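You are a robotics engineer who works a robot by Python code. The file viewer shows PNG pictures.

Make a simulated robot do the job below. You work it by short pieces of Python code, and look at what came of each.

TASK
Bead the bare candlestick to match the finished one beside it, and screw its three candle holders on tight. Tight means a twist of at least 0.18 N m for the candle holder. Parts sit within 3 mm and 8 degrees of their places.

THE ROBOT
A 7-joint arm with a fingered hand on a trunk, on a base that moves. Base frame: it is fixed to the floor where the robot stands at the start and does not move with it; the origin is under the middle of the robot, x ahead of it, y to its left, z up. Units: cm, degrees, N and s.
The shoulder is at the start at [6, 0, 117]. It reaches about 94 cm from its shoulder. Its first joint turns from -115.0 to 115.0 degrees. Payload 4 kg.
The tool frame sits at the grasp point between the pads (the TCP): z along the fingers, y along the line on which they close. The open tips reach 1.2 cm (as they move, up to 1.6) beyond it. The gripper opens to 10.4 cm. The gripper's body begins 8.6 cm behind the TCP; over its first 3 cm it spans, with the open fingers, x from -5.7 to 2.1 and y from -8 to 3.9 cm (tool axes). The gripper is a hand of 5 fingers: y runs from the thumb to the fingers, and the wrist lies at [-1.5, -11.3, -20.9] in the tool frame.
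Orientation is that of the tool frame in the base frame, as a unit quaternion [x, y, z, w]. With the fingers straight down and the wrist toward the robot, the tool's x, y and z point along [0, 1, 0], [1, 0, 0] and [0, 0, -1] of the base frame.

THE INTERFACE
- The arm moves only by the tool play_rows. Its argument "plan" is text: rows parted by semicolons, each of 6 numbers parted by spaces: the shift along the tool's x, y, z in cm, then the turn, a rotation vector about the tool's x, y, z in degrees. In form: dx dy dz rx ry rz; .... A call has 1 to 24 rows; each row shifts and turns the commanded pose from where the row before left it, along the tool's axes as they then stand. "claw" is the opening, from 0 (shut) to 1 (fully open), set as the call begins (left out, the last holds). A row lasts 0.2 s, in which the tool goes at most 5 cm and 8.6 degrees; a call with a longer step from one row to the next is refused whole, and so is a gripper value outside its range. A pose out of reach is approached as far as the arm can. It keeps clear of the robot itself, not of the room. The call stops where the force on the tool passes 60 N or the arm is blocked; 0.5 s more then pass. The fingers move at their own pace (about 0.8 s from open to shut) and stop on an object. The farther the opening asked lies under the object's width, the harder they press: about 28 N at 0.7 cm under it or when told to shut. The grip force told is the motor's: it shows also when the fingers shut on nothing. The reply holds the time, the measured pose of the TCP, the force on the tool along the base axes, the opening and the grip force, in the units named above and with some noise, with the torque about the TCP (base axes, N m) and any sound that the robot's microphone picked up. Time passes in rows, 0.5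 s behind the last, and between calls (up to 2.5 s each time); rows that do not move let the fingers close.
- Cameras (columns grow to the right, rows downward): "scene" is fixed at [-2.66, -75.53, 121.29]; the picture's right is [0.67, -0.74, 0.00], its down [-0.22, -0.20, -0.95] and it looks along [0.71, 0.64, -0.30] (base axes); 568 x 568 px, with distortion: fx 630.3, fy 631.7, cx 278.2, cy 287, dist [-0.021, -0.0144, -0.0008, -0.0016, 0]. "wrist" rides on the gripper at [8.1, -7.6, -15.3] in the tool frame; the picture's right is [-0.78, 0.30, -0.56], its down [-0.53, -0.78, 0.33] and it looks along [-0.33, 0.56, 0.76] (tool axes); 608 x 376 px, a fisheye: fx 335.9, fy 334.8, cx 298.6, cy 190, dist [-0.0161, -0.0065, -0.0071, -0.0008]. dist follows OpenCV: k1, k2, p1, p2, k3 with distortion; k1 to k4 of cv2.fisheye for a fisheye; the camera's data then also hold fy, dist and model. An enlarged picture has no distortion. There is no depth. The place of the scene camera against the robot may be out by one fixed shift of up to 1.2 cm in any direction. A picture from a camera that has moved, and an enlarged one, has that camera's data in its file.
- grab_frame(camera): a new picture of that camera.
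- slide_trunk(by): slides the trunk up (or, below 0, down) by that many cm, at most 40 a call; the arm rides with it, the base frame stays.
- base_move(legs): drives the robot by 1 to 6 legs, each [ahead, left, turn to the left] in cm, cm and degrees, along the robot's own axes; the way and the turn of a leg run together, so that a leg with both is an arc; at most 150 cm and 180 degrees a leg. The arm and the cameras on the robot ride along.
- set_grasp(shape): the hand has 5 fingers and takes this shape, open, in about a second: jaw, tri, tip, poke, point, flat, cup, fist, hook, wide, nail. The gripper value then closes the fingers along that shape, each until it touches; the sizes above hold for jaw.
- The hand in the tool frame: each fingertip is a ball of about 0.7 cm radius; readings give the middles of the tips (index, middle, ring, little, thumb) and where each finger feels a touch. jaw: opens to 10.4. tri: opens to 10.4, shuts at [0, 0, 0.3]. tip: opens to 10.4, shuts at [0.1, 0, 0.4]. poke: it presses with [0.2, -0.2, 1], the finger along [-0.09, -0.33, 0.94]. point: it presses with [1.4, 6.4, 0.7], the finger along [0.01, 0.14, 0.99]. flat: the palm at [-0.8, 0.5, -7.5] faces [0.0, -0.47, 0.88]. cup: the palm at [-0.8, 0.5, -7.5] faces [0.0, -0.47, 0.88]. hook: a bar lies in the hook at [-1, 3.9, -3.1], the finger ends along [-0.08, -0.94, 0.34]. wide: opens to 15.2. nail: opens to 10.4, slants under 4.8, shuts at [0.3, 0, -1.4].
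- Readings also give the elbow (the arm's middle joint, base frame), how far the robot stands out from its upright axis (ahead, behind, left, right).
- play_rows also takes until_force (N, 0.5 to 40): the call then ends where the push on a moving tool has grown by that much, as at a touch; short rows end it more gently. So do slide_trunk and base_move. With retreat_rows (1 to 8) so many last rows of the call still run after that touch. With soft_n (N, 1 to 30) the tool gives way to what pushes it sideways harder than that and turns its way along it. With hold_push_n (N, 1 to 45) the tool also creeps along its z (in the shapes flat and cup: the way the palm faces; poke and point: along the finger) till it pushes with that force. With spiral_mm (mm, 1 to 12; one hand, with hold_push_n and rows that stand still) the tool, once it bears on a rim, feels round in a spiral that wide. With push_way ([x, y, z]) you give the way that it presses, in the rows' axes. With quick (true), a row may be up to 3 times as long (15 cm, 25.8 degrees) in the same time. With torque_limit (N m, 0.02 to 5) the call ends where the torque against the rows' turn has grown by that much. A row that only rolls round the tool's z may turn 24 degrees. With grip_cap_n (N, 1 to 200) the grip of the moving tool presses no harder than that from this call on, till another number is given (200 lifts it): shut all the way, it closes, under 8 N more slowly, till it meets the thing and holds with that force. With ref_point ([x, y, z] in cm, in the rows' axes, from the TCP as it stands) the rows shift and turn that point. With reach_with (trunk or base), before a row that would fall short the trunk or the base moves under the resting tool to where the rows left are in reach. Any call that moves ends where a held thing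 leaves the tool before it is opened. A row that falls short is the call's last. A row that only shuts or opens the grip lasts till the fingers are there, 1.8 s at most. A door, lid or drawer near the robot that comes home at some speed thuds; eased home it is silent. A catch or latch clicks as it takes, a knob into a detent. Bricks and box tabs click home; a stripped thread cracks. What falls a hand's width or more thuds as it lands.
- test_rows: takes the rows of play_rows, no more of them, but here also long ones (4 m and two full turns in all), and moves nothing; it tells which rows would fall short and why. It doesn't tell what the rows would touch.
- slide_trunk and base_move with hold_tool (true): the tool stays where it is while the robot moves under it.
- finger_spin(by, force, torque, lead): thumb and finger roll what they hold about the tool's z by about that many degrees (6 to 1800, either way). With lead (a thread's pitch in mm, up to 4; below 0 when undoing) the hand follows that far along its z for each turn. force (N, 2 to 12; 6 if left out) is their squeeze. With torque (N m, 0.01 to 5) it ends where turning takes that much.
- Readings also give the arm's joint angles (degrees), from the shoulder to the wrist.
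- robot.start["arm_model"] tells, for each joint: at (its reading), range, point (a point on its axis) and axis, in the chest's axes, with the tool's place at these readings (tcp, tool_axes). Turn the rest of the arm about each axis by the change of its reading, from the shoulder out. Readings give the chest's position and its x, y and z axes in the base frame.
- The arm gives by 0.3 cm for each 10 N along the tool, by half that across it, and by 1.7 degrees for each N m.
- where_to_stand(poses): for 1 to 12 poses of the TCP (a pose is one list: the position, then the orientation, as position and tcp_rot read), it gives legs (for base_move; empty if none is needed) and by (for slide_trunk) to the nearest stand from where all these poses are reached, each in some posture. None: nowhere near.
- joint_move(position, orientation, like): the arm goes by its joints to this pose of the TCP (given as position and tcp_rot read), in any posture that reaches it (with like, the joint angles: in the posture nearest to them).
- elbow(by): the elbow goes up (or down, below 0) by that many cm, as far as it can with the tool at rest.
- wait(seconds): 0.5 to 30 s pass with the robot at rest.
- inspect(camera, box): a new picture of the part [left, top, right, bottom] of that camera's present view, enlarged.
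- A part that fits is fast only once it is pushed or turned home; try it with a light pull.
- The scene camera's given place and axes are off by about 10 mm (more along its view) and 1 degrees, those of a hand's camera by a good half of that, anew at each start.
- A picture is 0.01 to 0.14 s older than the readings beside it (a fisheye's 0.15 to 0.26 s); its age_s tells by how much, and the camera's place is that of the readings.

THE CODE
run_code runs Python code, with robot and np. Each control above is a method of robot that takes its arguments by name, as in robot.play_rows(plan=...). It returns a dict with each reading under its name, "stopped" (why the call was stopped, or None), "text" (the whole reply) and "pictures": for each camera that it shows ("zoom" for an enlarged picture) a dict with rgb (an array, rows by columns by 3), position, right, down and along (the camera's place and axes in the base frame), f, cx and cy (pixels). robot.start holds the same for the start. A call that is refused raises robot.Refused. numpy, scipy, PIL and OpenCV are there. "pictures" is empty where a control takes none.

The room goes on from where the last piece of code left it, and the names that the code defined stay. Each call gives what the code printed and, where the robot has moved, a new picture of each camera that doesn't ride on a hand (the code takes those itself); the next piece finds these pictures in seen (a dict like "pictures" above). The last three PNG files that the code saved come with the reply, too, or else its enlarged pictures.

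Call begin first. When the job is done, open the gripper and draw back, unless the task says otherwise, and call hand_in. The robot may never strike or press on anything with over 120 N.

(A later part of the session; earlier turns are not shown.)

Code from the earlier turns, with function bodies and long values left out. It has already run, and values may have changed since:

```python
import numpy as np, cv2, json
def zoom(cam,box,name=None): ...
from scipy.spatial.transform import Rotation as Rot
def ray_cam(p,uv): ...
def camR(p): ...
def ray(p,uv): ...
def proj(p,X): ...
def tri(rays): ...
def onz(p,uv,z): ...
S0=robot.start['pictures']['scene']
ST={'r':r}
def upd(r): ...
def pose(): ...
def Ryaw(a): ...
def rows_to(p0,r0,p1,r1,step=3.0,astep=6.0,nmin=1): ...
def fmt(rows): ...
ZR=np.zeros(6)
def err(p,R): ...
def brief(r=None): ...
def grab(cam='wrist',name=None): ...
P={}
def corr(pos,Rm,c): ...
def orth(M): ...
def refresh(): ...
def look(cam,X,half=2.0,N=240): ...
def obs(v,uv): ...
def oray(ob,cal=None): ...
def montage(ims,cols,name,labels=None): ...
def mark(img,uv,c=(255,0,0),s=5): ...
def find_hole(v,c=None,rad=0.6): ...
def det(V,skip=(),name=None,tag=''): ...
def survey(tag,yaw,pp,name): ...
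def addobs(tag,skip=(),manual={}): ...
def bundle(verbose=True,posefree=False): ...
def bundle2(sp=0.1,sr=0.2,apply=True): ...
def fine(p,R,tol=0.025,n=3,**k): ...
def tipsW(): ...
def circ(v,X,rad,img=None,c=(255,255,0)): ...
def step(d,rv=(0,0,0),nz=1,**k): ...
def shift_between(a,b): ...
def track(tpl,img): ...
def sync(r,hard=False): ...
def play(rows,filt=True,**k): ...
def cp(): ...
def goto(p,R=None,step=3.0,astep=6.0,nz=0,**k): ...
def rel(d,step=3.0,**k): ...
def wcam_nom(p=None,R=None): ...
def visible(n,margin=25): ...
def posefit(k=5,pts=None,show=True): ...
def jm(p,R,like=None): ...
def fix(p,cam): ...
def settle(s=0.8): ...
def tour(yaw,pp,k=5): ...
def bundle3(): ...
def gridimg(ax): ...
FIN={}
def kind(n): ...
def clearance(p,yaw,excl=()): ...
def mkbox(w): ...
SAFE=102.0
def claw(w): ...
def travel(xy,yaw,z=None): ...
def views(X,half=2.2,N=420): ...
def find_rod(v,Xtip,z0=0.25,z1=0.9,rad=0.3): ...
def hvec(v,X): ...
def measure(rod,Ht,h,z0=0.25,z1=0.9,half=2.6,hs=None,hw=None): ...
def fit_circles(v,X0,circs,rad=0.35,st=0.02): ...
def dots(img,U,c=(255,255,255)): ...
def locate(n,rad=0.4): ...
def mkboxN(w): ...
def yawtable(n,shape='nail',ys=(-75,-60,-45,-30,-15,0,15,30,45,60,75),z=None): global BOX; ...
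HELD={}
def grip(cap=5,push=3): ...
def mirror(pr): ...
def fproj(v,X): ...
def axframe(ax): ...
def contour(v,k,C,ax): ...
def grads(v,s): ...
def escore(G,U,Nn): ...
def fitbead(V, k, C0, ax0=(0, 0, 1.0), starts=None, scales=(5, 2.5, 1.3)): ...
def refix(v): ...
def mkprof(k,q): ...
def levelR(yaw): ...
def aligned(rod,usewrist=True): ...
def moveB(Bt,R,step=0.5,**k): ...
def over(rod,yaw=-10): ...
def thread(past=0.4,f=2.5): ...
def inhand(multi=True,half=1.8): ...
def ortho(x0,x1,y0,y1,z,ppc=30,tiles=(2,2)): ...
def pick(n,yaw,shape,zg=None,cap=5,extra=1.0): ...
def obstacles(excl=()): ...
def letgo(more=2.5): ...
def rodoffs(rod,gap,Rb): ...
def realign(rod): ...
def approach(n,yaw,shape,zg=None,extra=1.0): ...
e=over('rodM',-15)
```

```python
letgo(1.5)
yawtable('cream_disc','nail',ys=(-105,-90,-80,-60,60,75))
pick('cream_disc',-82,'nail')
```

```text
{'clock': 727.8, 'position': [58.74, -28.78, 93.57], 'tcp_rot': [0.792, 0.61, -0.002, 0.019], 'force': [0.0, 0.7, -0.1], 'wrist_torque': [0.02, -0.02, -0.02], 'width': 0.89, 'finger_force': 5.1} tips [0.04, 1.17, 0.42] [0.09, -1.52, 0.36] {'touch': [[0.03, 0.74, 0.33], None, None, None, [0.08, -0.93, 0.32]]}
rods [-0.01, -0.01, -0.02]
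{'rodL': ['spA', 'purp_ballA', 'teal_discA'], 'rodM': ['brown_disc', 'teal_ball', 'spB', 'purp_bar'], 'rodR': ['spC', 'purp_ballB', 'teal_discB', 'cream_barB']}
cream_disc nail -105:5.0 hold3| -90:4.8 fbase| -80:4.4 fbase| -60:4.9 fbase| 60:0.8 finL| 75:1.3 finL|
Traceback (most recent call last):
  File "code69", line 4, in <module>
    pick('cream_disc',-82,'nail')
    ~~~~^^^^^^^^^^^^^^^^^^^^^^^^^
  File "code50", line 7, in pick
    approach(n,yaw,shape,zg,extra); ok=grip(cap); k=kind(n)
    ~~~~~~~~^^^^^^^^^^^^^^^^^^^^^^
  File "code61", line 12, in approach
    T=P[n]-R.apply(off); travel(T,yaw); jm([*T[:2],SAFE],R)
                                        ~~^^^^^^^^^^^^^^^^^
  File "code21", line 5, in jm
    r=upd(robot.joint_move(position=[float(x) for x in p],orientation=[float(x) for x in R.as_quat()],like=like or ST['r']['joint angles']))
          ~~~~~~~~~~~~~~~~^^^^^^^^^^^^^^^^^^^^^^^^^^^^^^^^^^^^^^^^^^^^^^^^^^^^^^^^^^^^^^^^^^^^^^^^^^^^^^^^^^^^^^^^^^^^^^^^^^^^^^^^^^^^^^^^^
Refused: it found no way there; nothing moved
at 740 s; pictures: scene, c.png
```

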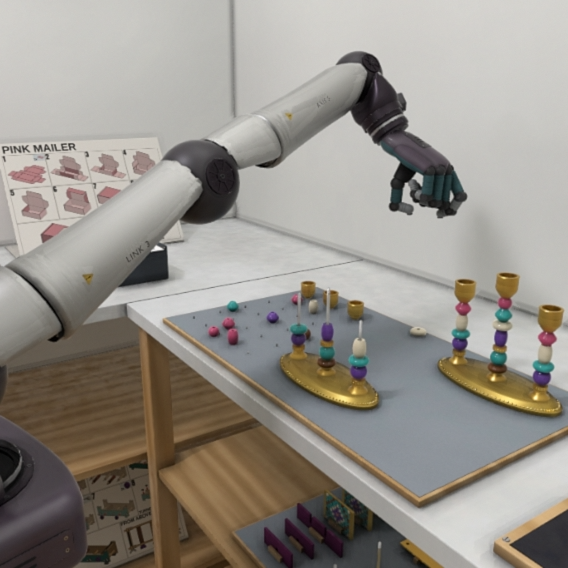

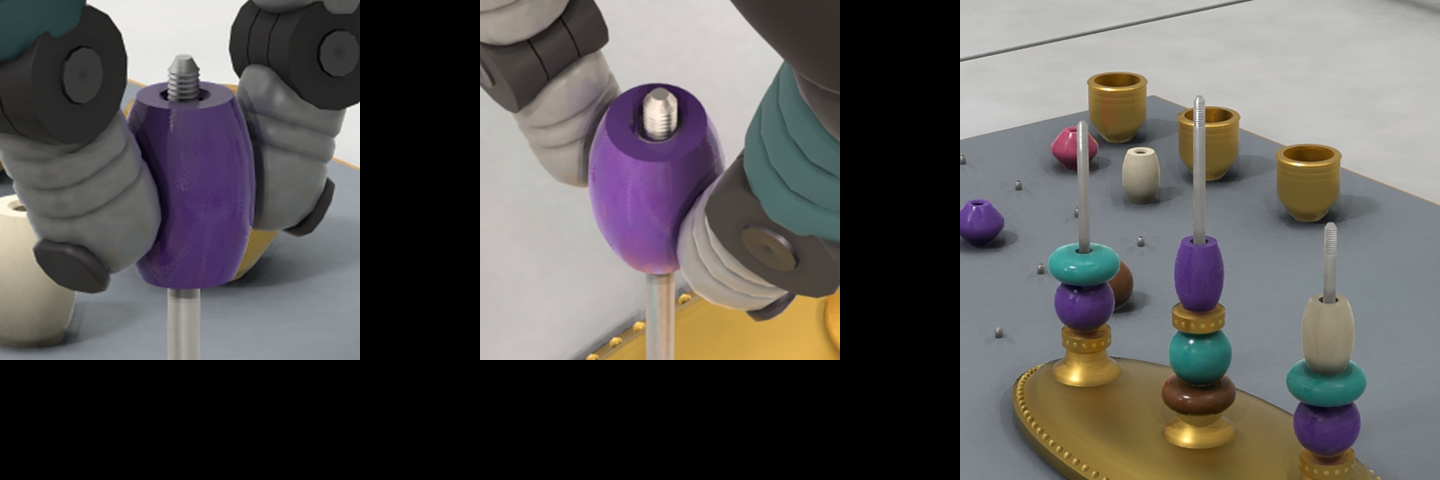

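```python
r=upd(robot.wait(seconds=0.5)); print(r['position'],r['joint angles'],r['elbow'],r['mean force'],cp()[0])
Sx=fix(S0,'scene')
for uv in[(237,217),(300,238),(420,281),(560,333)]: print('wall foot',onz(Sx,uv,82.2))
goto([76,-27,104],Ryaw(-50),filt=False)
r=upd(robot.slide_trunk(by=8,hold_tool=True)); r=upd(robot.base_move(legs=[[6,4,0]],hold_tool=True)); sync(r,True); print(r['stopped'],r['joint angles'],r['elbow'],r['chest position'])
def armclear(r=None):
    r=r or ST['r']; p,R=np.array(r['position']),Rot.from_quat(r['tcp_rot']); w=p+R.apply([-1.5,-11.3,-20.9]); e=np.array(r['elbow']); best=99
    for X in [P[q] for q in('rodL','rodM','rodR')]+list(FIN.values()):
        X=X+[0,0,2.5]*np.array(X[0]<65); t=np.clip((X-e)@(w-e)/((w-e)@(w-e)),0,1); best=min(best,np.linalg.norm(X-e-t*(w-e))-5.5)
    return round(best,1)
print(armclear())
```

```text
[81.76, -29.32, 101.97] [-1.7, 66.3, -15.6, 3.0, -22.0, 101.0, 70.0] [45.19, -19.06, 110.79] [0.34, -0.32, -0.24] [ 82.309 -29.357 102.   ]
wall foot [134.871  65.836  82.2  ]
wall foot [125.654  31.946  82.2  ]
wall foot [111.764 -13.081  82.2  ]
wall foot [100.892 -45.993  82.2  ]
STOP/RESYNC: None 0.77
None [-4.6, 24.4, -12.9, 85.0, -26.4, 45.6, 56.5] [33.85, -14.8, 136.39] [13.33, -15.82, 104.4]
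23.0
at 746 s; pictures: scene
```

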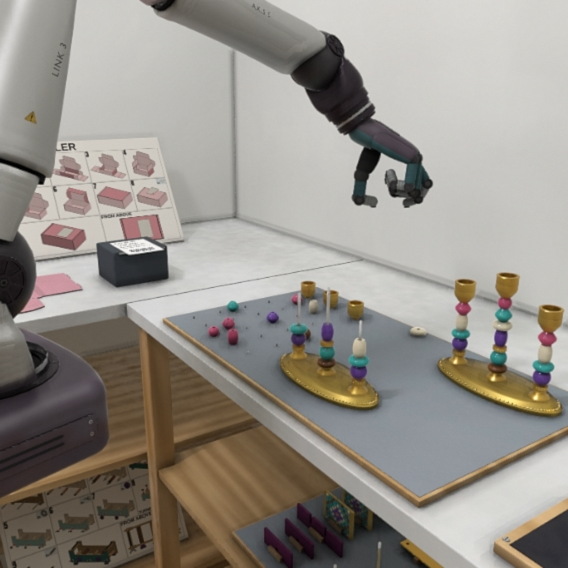

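```python
def trunk(z):
    if cp()[0][2]<SAFE-0.1:
        if cp()[0][2]<88: rel([0,0,3],step=1,filt=False)
        goto([*cp()[0][:2],SAFE],step=2,filt=False)
    d=z-ST['r']['chest position'][2]
    if abs(d)>0.7:
        p,R=cp(); r=upd(robot.slide_trunk(by=float(d),hold_tool=True))
        if r['stopped']: print('trunk',r['stopped'])
        sync(r,True); jm(p,R)
pick('cream_disc',-80,'nail'); print(armclear())
```

```text
cream_disc hover offset [-0.062 -0.015  0.   ] score 10.2 [-8.4, 59.5, -21.4, 62.9, -22.5, 53.7, 91.0]
  low offset [ 0.078 -0.029] score 10.5
  low offset [ 0.063 -0.036]
{'clock': 765.8, 'position': [82.34, -29.4, 82.32], 'tcp_rot': [0.996, 0.086, -0.002, 0.002], 'force': [-1.0, -0.4, 3.0], 'mean force': [-1.46, -0.32, 2.48], 'wrist_torque': [-0.04, -0.02, 0.0], 'width': 2.01, 'finger_force': 5.2} tips [0.35, 1.39, -1.45] [0.18, -2.13, -1.46] {'touch': [[0.38, 1.2, -1.13], None, None, None, [0.32, -1.5, -1.37]]}
{'clock': 767.6, 'position': [82.23, -29.3, 83.86], 'tcp_rot': [0.996, 0.087, -0.002, 0.002], 'force': [-0.4, 0.6, -0.6], 'mean force': [-0.4, 0.08, 0.0], 'wrist_torque': [0.05, 0.02, -0.01], 'width': 1.95, 'finger_force': 4.6} tips [0.35, 1.39, -1.45] [0.18, -2.13, -1.46] {'touch': [[0.27, 0.91, -1.28], None, None, None, [0.32, -1.51, -1.46]]}
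  in hand centre [ 0.276 -0.284 -1.081] axis(tool) deg [-0.938  1.556] world tilt [-0.449 -1.445] score 2.74
12.2
at 768 s; pictures: scene, a.png, b.png
```

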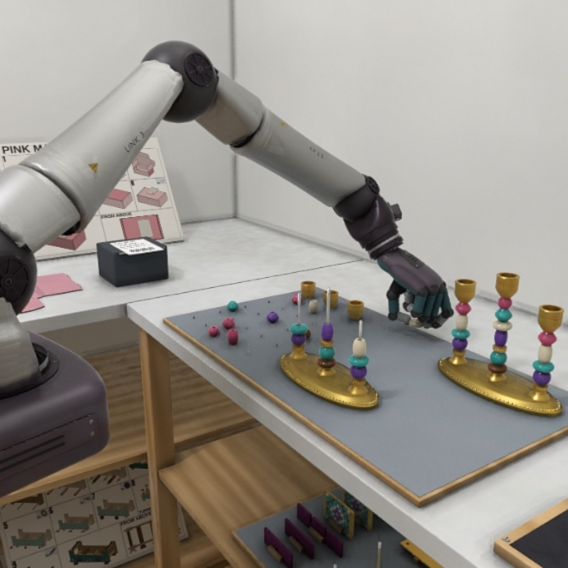

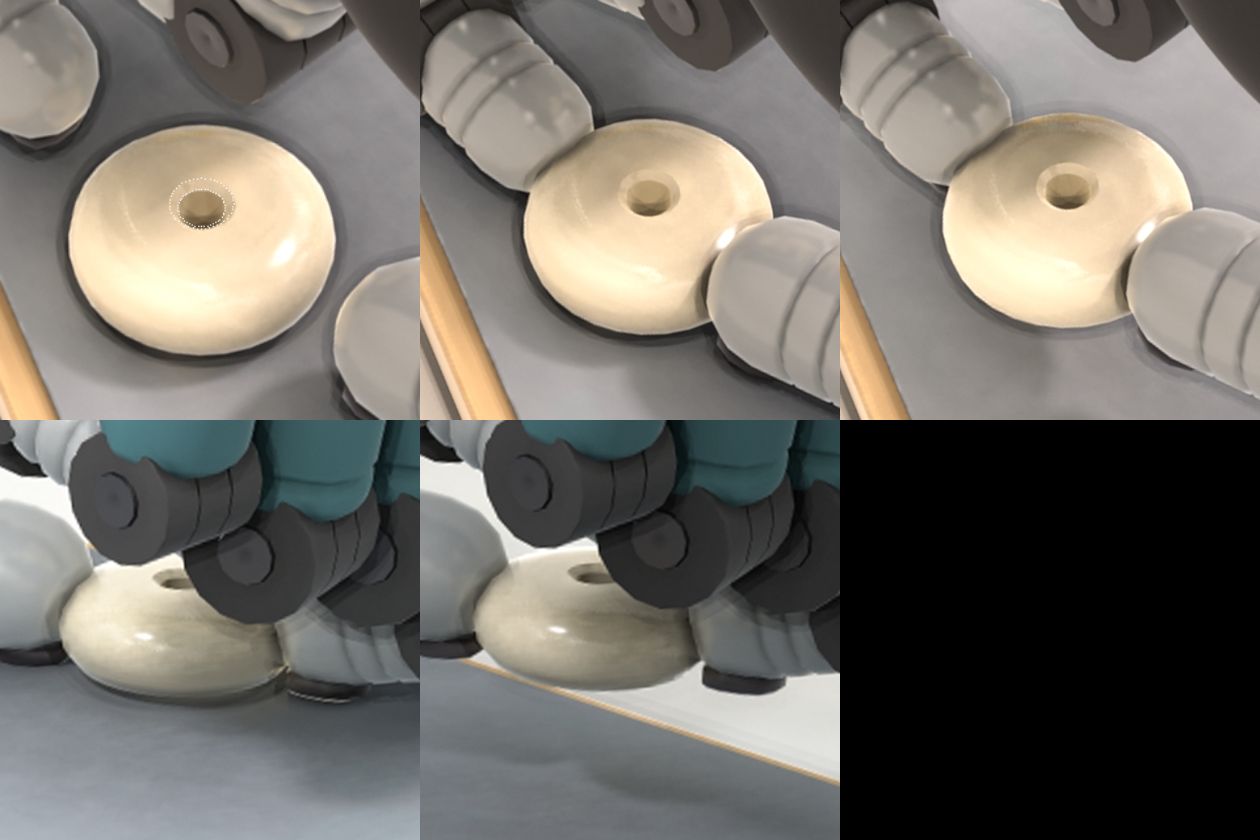

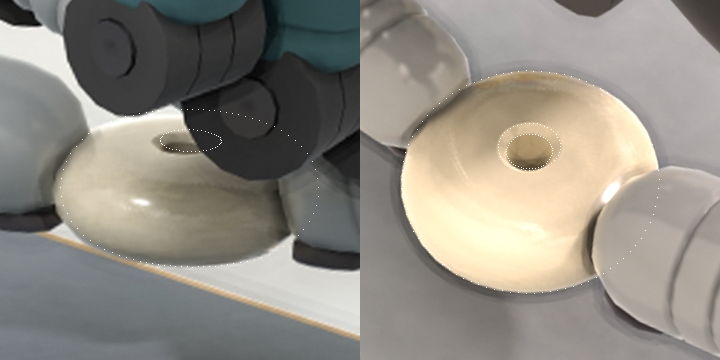

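```python
def inward(zt=94):
    rel([0,0,3],step=1,filt=False); goto([*cp()[0][:2],SAFE],step=2,filt=False)
    goto([70,-24,SAFE],Ryaw(-10),step=2.5,astep=5,filt=False); trunk(zt); print(ST['r']['joint angles'])
inward()
e=over('rodM',-10)
if e<0.08: print(thread())
print(ST['r']['joint angles'])
```

```text
[19.1, 9.3, 9.3, 90.3, -2.0, 43.7, 0.7]
[26.3, -4.7, 2.2, 112.2, 14.1, 35.5, -23.0] 1.95
  in hand centre [ 0.281 -0.313 -1.086] axis(tool) deg [1.285 4.049] world tilt [2.845 1.754] score 3.07
  gap 2.00 rod offs [(-0.01, 117), (-0.02, 76)] xy err [-0.063 -0.026]
  in hand centre [ 0.281 -0.306 -1.081] axis(tool) deg [2.099 3.304] world tilt [-0.593  0.931] score 3.03
  gap 0.40 rod offs [(-0.01, 117), (-0.04, 76)] xy err [-0.003 -0.021]
{'clock': 788.3, 'position': [59.14, -28.98, 94.45], 'tcp_rot': [0.766, 0.642, 0.033, 0.021], 'force': [-1.1, -0.6, -0.4], 'mean force': [-0.51, -1.06, 0.23], 'wrist_torque': [0.01, -0.02, -0.03], 'width': 1.94, 'finger_force': 5.2} tips [0.35, 1.39, -1.45] [0.18, -2.13, -1.46] {'touch': [[0.28, 0.86, -1.31], None, None, None, [0.31, -1.5, -1.39]]}
  went down 1.78 of 1.80
True
[25.3, -3.2, -0.2, 118.0, 24.7, 27.4, -33.2]
at 788 s; pictures: scene, b.png, c.png
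```

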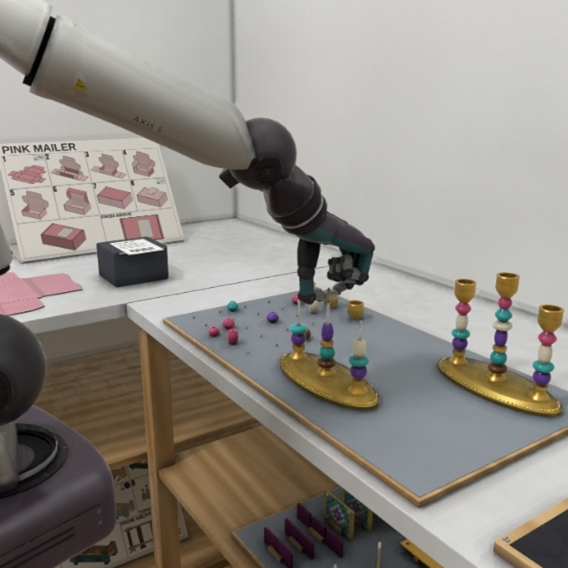

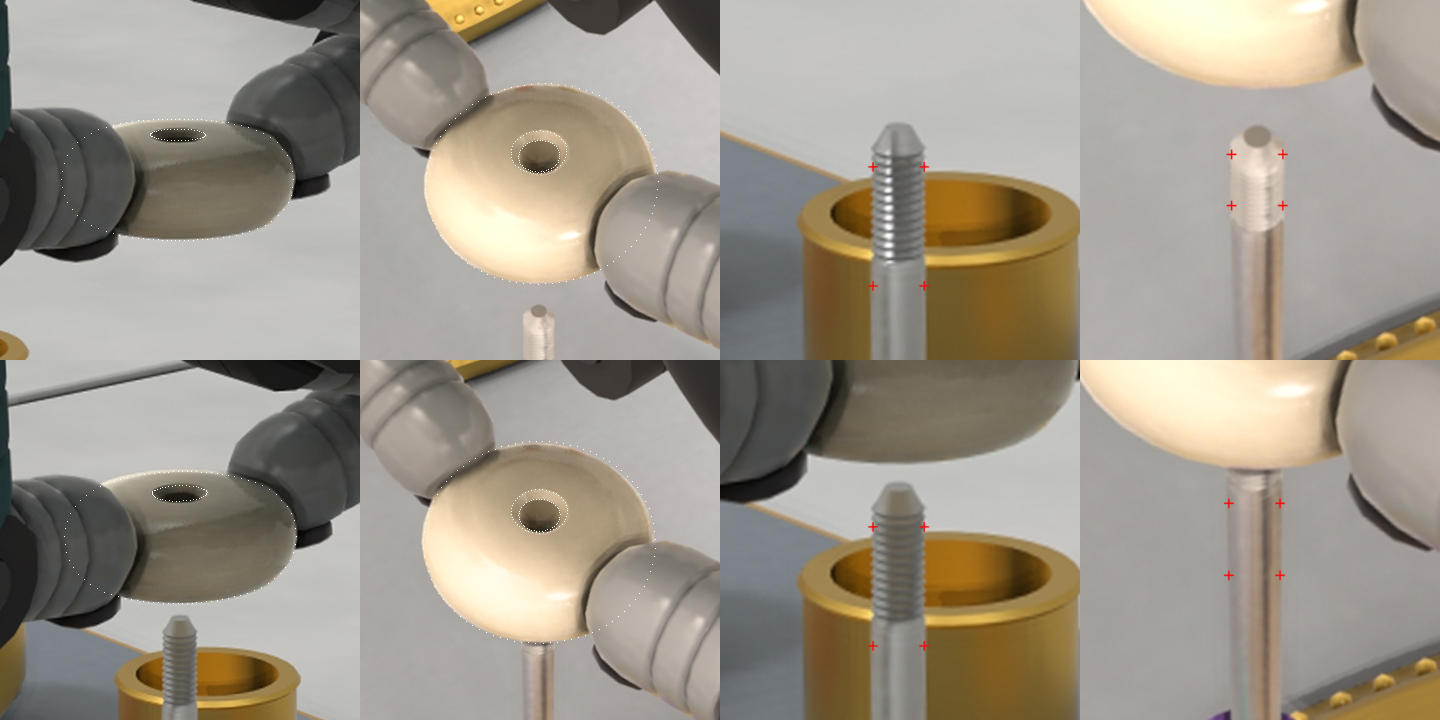

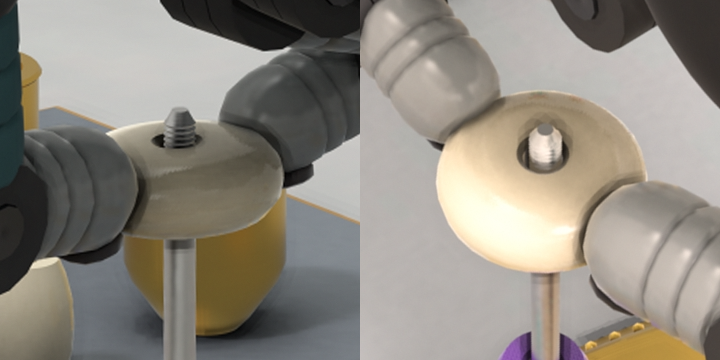

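```python
letgo(1.5)
yawtable('cream_barA','tip',ys=(-105,-90,-82,-75,-67,-60,60,75),z=84.45)
yawtable('pink_bicA','tip',ys=(-120,-105,-90,-75,-60,-45,60,75,90))
yawtable('teal_bic','tip',ys=(-90,-75,-60,-45,-30,-15,0,15,30,45,60))
pick('cream_barA',-85,'tip',84.45); print(armclear())
```

```text
{'clock': 789.9, 'position': [59.14, -29.08, 92.92], 'tcp_rot': [0.766, 0.642, 0.033, 0.021], 'force': [0.1, -0.2, 0.7], 'wrist_torque': [-0.02, 0.04, -0.01], 'width': 1.83, 'finger_force': 4.6} tips [0.24, 1.33, -1.46] [0.31, -2.14, -1.41] {'touch': [[0.25, 0.96, -1.16], None, None, None, [0.31, -1.62, -1.17]]}
rods [-0.01, -0.01, -0.02]
{'rodL': ['spA', 'purp_ballA', 'teal_discA'], 'rodM': ['brown_disc', 'teal_ball', 'spB', 'purp_bar', 'cream_disc'], 'rodR': ['spC', 'purp_ballB', 'teal_discB', 'cream_barB']}
cream_barA tip -105:0.3 pink_bicA| -90:0.2 pink_bicA| -82:0.6 pink_bicA| -75:1.0 pink_bicA| -67:1.1 hold2| -60:0.9 hold2| 60:0.8 pink_bicA| 75:0.9 pink_bicA|
pink_bicA tip -120:0.8 cream_barA| -105:0.9 cream_barA| -90:0.4 hold2| -75:0.5 hold2| -60:0.5 hold2| -45:0.4 hold2| 60:0.2 cream_barA| 75:0.3 cream_barA| 90:0.3 cream_barA|
teal_bic tip -90:1.4 pin| -75:1.0 pin| -60:0.5 pin| -45:0.0 pin| -30:-0.1 pin| -15:-0.1 pin| 0:-0.1 pin| 15:0.3 pin| 30:1.0 pin| 45:1.2 pin| 60:1.2 pin|
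cream_barA hover offset [0.031 0.004 0.   ] score 7.8 [-9.5, 48.6, 14.5, 57.0, -46.6, 88.5, 112.1]
  low offset [ 0.045 -0.039] score 8.2
  low offset [ 0.064 -0.024]
{'clock': 818.6, 'position': [79.09, -9.92, 84.45], 'tcp_rot': [0.999, 0.044, 0.0, 0.003], 'force': [-0.3, 0.0, 0.4], 'mean force': [-0.12, -0.1, 0.13], 'wrist_torque': [-0.02, 0.0, 0.0], 'width': 1.46, 'finger_force': 5.1} tips [0.15, 1.24, 0.43] [0.05, -1.48, 0.31] {'touch': [[0.11, 0.84, 0.26], None, None, None, [0.16, -0.88, 0.3]]}
{'clock': 820.8, 'position': [79.12, -10.02, 86.09], 'tcp_rot': [0.999, 0.044, 0.0, 0.003], 'force': [0.1, 0.0, -0.4], 'mean force': [-0.17, -0.06, -0.11], 'wrist_torque': [0.01, 0.01, 0.01], 'width': 1.46, 'finger_force': 4.7} tips [0.15, 1.24, 0.43] [0.05, -1.48, 0.31] {'touch': [[0.08, 0.77, 0.27], None, None, None, [0.09, -0.85, 0.31]]}
  in hand centre [0.063 0.025 0.47 ] axis(tool) deg [ 0.066 -1.365] world tilt [-0.053  1.366] score 2.97
17.4
at 821 s; pictures: scene, c.png, a.png, b.png
```

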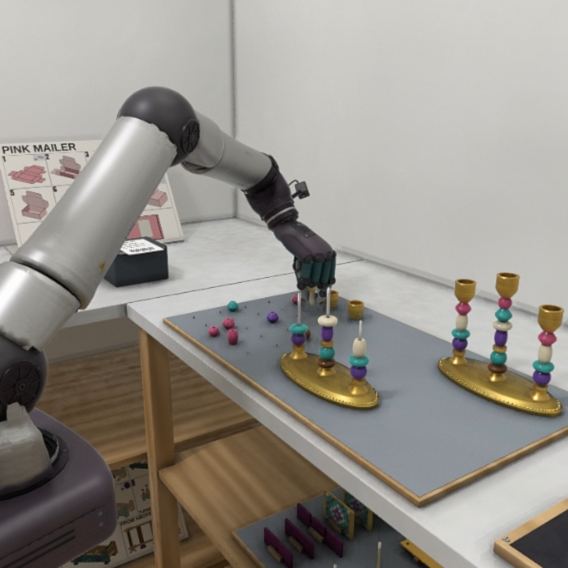

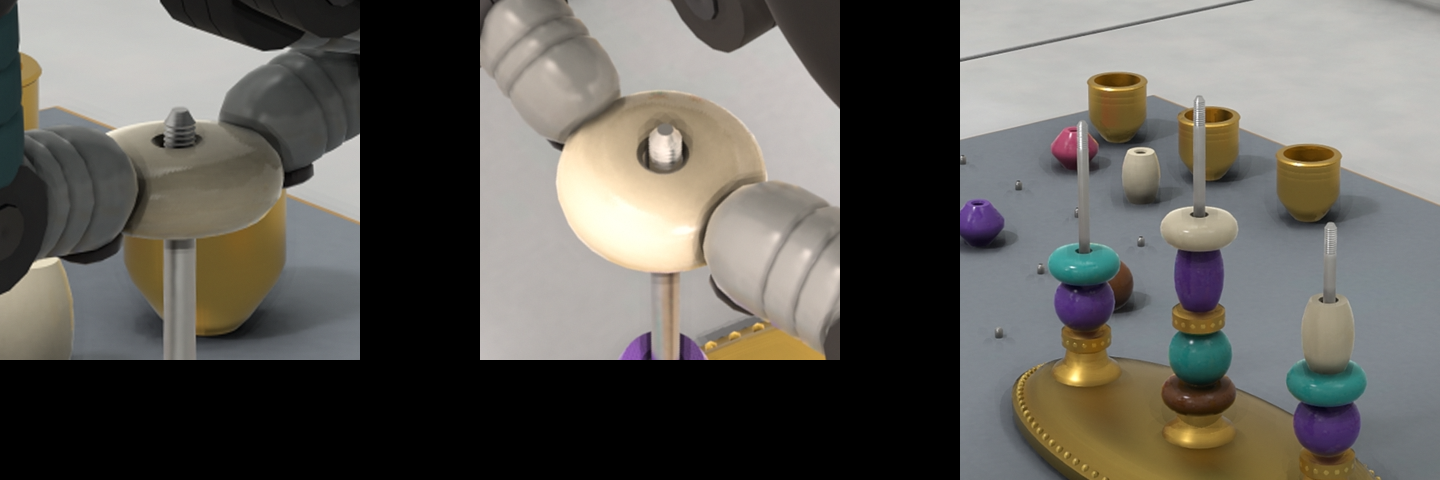

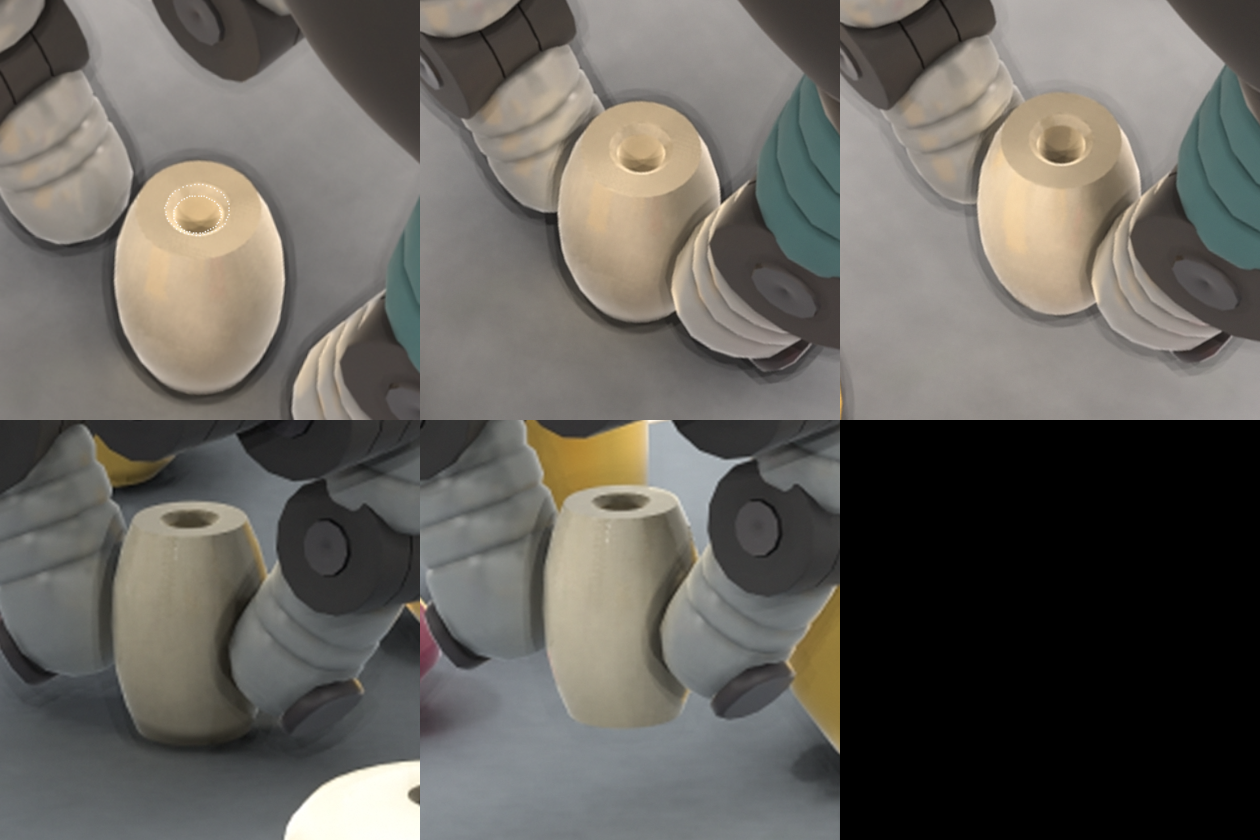

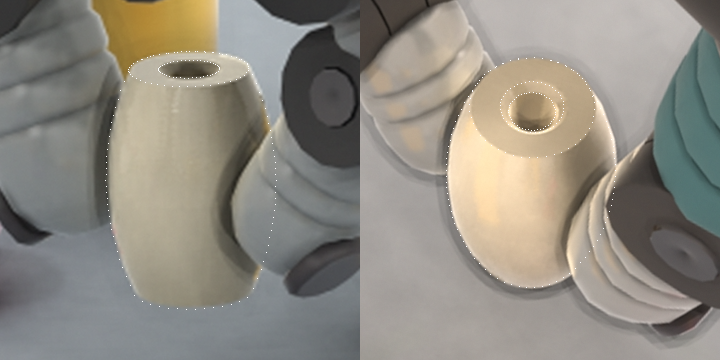

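```python
e=over('rodL',-5)
if e<0.08: print(thread())
print(ST['r']['joint angles'])
```

```text
[24.0, -4.0, 10.1, 111.1, 9.3, 37.9, -14.1] 1.4
  in hand centre [0.191 0.013 0.311] axis(tool) deg [0.253 1.561] world tilt [ 2.93  -0.069] score 2.89
  gap 2.16 rod offs [(-0.01, 117), (-0.03, 92)] xy err [-0.073  0.102]
  in hand centre [ 0.129 -0.044  0.378] axis(tool) deg [ 0.14  -0.773] world tilt [-2.334  0.091] score 3.03
  gap 0.33 rod offs [(-0.01, 118), (-0.01, 62)] xy err [ 0.003 -0.045]
{'clock': 839.2, 'position': [60.4, -22.56, 92.63], 'tcp_rot': [0.737, 0.675, 0.01, 0.01], 'force': [0.5, 0.4, 0.0], 'mean force': [-0.16, -0.01, 0.19], 'wrist_torque': [-0.01, -0.03, 0.02], 'width': 1.48, 'finger_force': 5.6} tips [0.1, 1.28, 0.44] [-0.01, -1.53, 0.3] {'touch': [[0.08, 0.86, 0.26], None, None, None, [0.12, -0.98, 0.25]]}
  went down 3.11 of 3.05
True
[23.2, -1.9, 9.1, 118.7, 14.0, 25.6, -19.5]
at 839 s; pictures: scene, b.png, c.png
```

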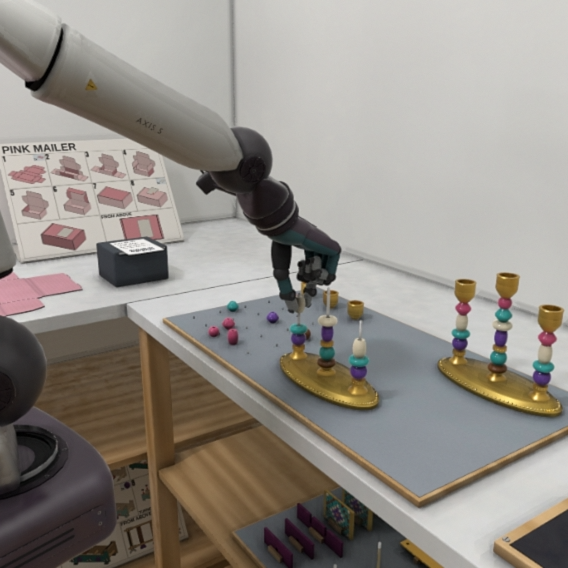

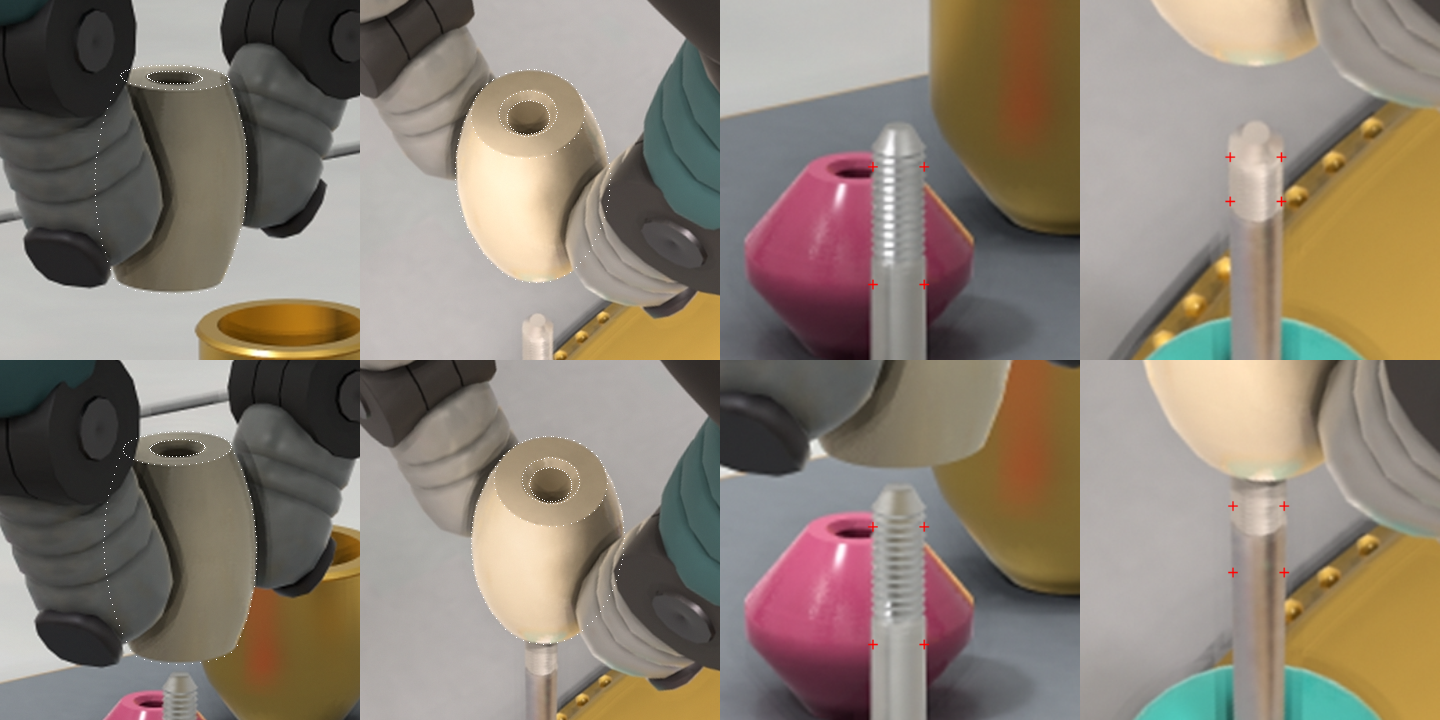

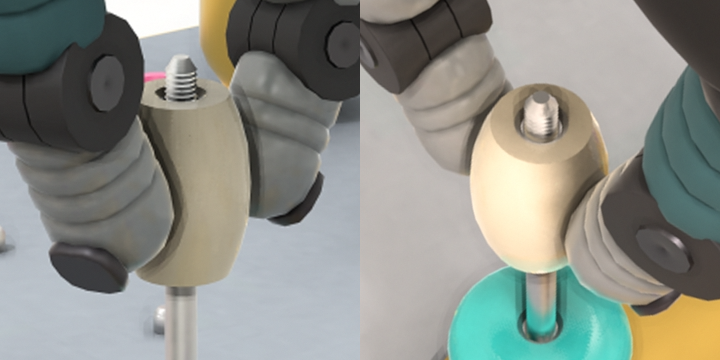

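```python
letgo(1.0)
pick('teal_bic',42,'tip',84.28)
```

```text
{'clock': 840.6, 'position': [60.53, -22.49, 91.59], 'tcp_rot': [0.737, 0.675, 0.01, 0.01], 'force': [0.5, -0.4, -0.4], 'wrist_torque': [0.03, -0.04, 0.01], 'width': 1.49, 'finger_force': 5.2} tips [0.1, 1.28, 0.44] [0.02, -1.54, 0.12] {'touch': [[0.05, 0.77, 0.24], None, None, None, [0.11, -0.89, 0.24]]}
rods [-0.01, -0.01, -0.02]
{'rodL': ['spA', 'purp_ballA', 'teal_discA', 'cream_barA'], 'rodM': ['brown_disc', 'teal_ball', 'spB', 'purp_bar', 'cream_disc'], 'rodR': ['spC', 'purp_ballB', 'teal_discB', 'cream_barB']}
teal_bic hover offset [0.033 0.097 0.   ] score 10.5 [9.3, 26.1, 26.0, 97.0, 15.1, 27.4, -42.3]
  low offset [ 0.069 -0.088] score 10.5
  low offset [-0.021 -0.01 ]
{'clock': 866.7, 'position': [70.35, 1.29, 84.2], 'tcp_rot': [0.408, 0.913, 0.0, 0.001], 'force': [-0.3, -1.1, 0.4], 'mean force': [0.05, -0.23, -0.01], 'wrist_torque': [0.01, -0.03, 0.0], 'width': 1.79, 'finger_force': 4.7} tips [0.14, 1.39, 0.42] [0.02, -1.77, 0.16] {'touch': [[0.12, 0.92, 0.42], None, None, None, [0.05, -1.22, 0.22]]}
{'clock': 868.8, 'position': [70.2, 1.25, 85.89], 'tcp_rot': [0.408, 0.913, 0.0, 0.001], 'force': [-0.3, 0.1, 0.5], 'mean force': [0.1, -0.04, -0.09], 'wrist_torque': [0.0, 0.0, -0.02], 'width': 1.79, 'finger_force': 4.3} tips [0.14, 1.39, 0.42] [0.02, -1.77, 0.16] {'touch': [[0.12, 0.85, 0.41], None, None, None, [0.02, -1.13, 0.22]]}
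  in hand centre [ 0.001 -0.096  0.507] axis(tool) deg [-0.055  0.45 ] world tilt [0.371 0.261] score 2.19
at 869 s; pictures: scene, c.png, a.png, b.png
```

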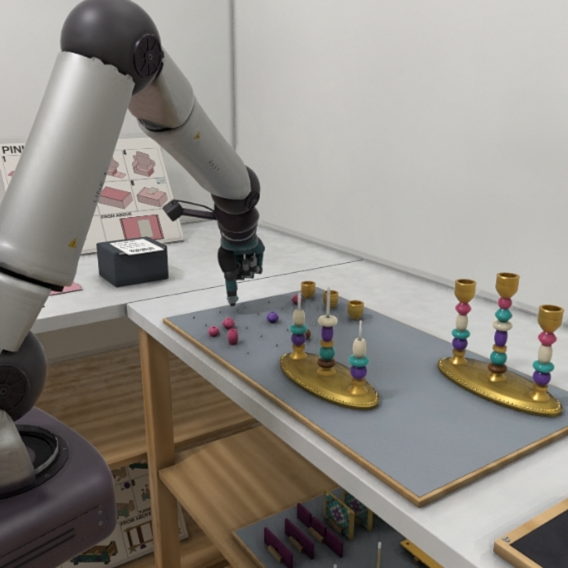

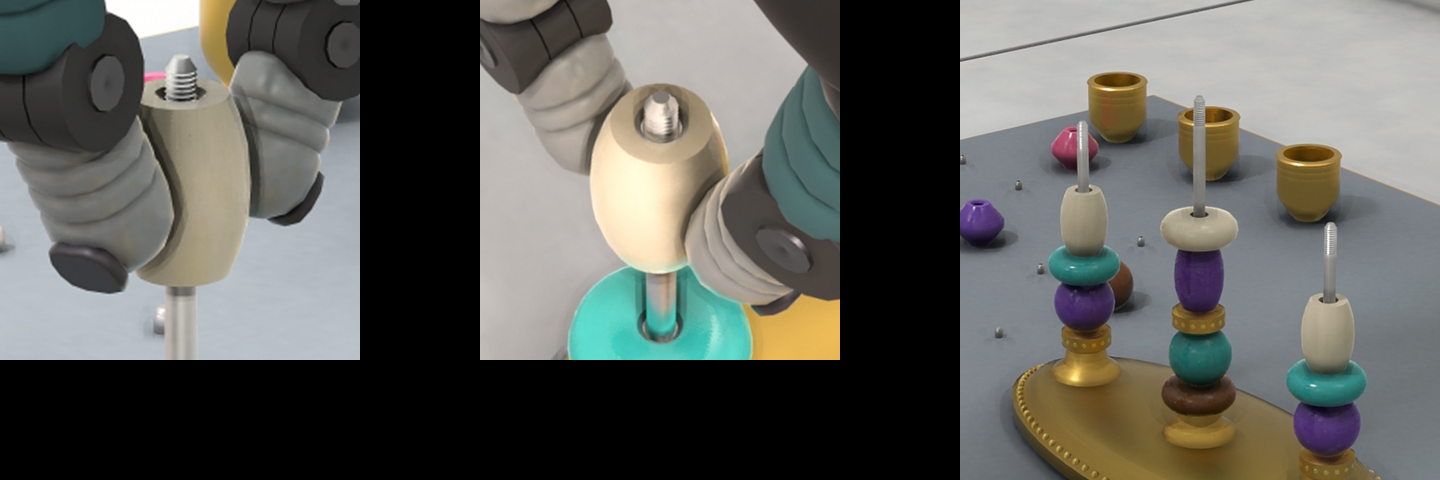

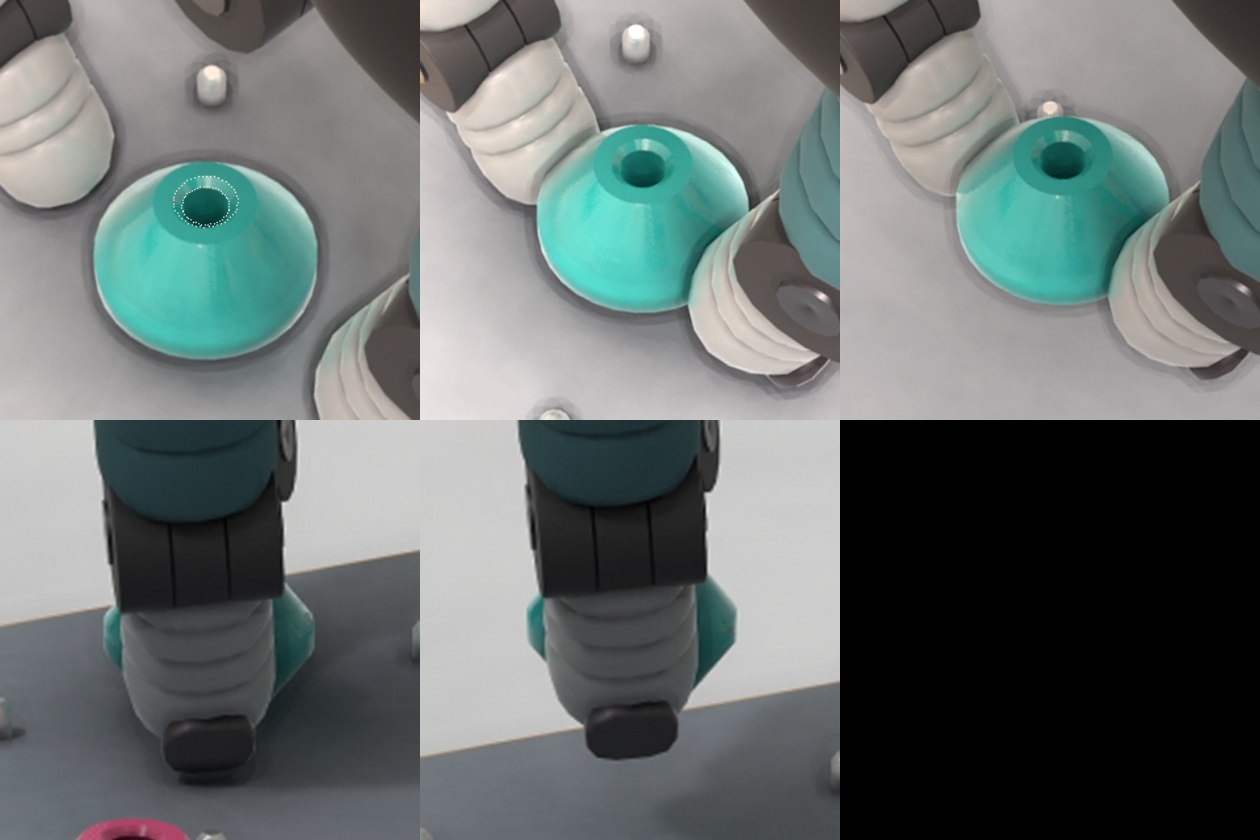

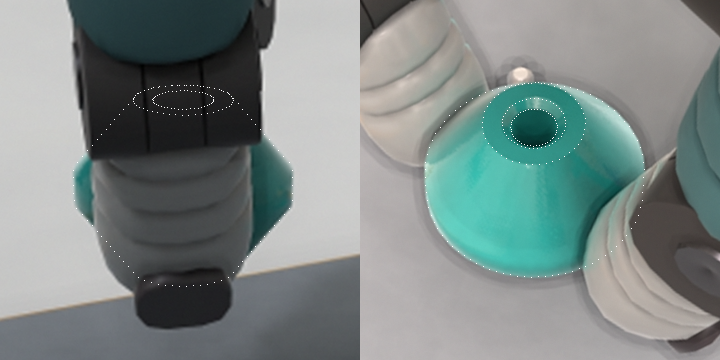

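```python
def steady(s=4):
    c0,a0=HELD['Ct'].copy(),HELD['at'].copy(); w0=ST['r']['width']; settle(s); C,ax,i1=inhand(False)
    d=np.linalg.norm(HELD['Ct']-c0);a=np.degrees(np.linalg.norm(HELD['at']-a0)); print('creep',round(d,3),round(a,1),w0,ST['r']['width']); return d<0.06 and a<2.5
if steady():
    e=over('rodM',-15)
    if e<0.08: print(thread())
```

```text
in hand centre [ 0.001 -0.096  0.508] axis(tool) deg [-0.184  0.43 ] world tilt [0.443 0.151] score 2.20
creep 0.0 0.1 1.79 1.79
[27.3, -6.1, 4.8, 109.6, 7.9, 39.4, -12.0] 1.82
  in hand centre [ 0.06  -0.123  0.413] axis(tool) deg [-0.213  0.956] world tilt [ 0.5   -0.165] score 3.52
  gap 2.09 rod offs [(-0.01, 117), (0.035, 80)] xy err [0.014 0.08 ]
  in hand centre [ 0.064 -0.127  0.404] axis(tool) deg [-0.172  1.081] world tilt [ 0.631 -0.157] score 3.49
  gap 0.41 rod offs [(-0.01, 118), (0.07, 59)] xy err [0.023 0.026]
{'clock': 889.7, 'position': [58.88, -29.0, 95.67], 'tcp_rot': [0.792, 0.611, 0.001, 0.004], 'force': [0.2, -0.3, -0.7], 'mean force': [-0.23, 0.55, -0.01], 'wrist_torque': [-0.06, -0.02, -0.02], 'width': 1.83, 'finger_force': 4.9} tips [0.14, 1.39, 0.42] [0.15, -1.82, 0.23] {'touch': [[0.17, 0.86, 0.39], None, None, None, [0.02, -1.18, 0.16]]}
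  went down 2.44 of 2.60
True
at 890 s; pictures: scene, b.png, c.png
```

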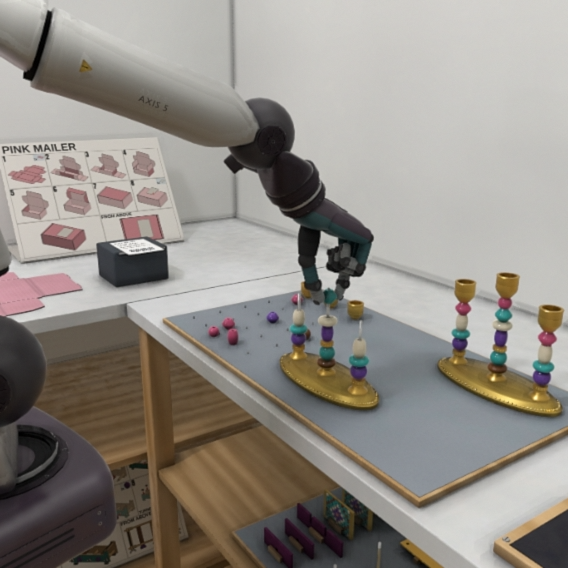

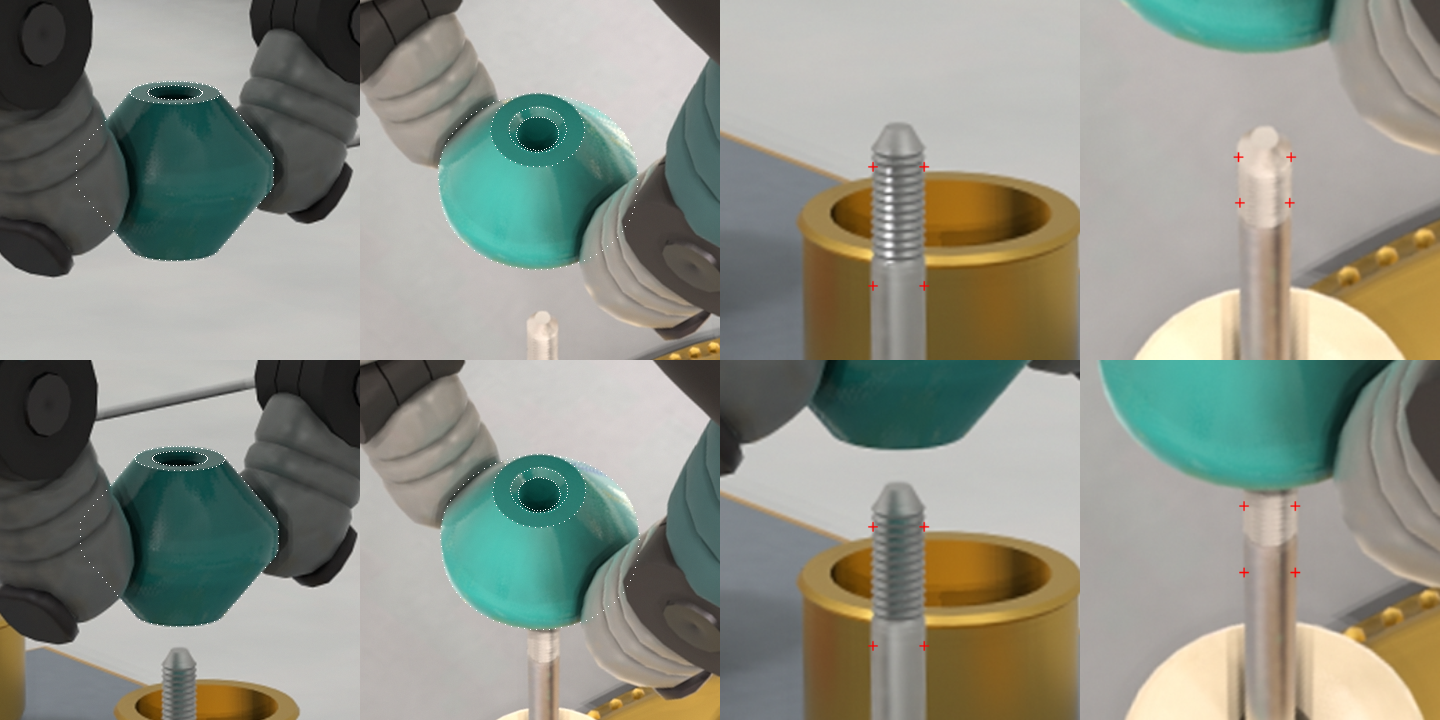

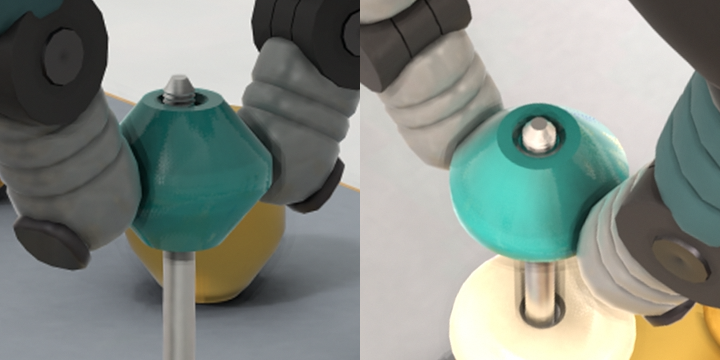

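```python
letgo(1.0)
for q in('pink_bicB','pink_bicA','pink_ball'): yawtable(q,'tip',ys=(-120,-105,-97,-90,-82,-75,-67,-60,-52,-45,-30,45,60,67,75,82,90,105))
```

```text
{'clock': 890.9, 'position': [58.89, -28.89, 94.62], 'tcp_rot': [0.792, 0.611, 0.001, 0.004], 'force': [-0.8, 0.7, 0.7], 'wrist_torque': [0.01, 0.02, 0.02], 'width': 1.87, 'finger_force': 5.0} tips [0.14, 1.39, 0.42] [0.04, -1.75, 0.19] {'touch': [[0.04, 0.91, 0.39], None, None, None, [0.03, -1.18, 0.29]]}
rods [-0.01, -0.01, -0.02]
{'rodL': ['spA', 'purp_ballA', 'teal_discA', 'cream_barA'], 'rodM': ['brown_disc', 'teal_ball', 'spB', 'purp_bar', 'cream_disc', 'teal_bic'], 'rodR': ['spC', 'purp_ballB', 'teal_discB', 'cream_barB']}
pink_bicB tip -120:0.9 pin| -105:1.3 pink_bar| -97:1.3 pin| -90:0.9 pin| -82:0.5 pin| -75:0.4 pin| -67:0.2 pin| -60:-0.1 pin| -52:-0.1 pin| -45:-0.1 pin| -30:-0.0 pin| 45:0.4 pink_ball| 60:1.0 pin| 67:1.2 pink_bar| 75:1.4 pink_bar| 82:1.4 pin| 90:0.9 pin| 105:0.5 pin|
pink_bicA tip -120:0.9 hold1| -105:1.2 hold2| -97:0.7 hold2| -90:0.4 hold2| -82:0.4 hold2| -75:0.5 hold2| -67:0.6 hold2| -60:0.5 hold2| -52:0.5 hold2| -45:0.4 hold2| -30:0.4 hold1| 45:0.2 hold1| 60:0.4 hold1| 67:0.4 hold1| 75:0.7 hold1| 82:0.9 hold1| 90:0.7 hold2| 105:0.3 hold2|
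pink_ball tip -120:0.6 pink_bar| -105:0.0 pink_bar| -97:0.1 pink_bar| -90:0.1 pink_bar| -82:0.0 pink_bar| -75:0.1 pink_bar| -67:0.5 pink_bar| -60:0.5 pin| -52:0.4 pin| -45:0.4 pin| -30:0.3 pin| 45:0.4 pink_bicB| 60:0.3 pink_bar| 67:-0.2 pink_bar| 75:-0.6 pink_bar| 82:-0.5 pink_bar| 90:-0.5 pink_bar| 105:-0.4 pink_bar|
at 897 s; pictures: scene, c.png
```

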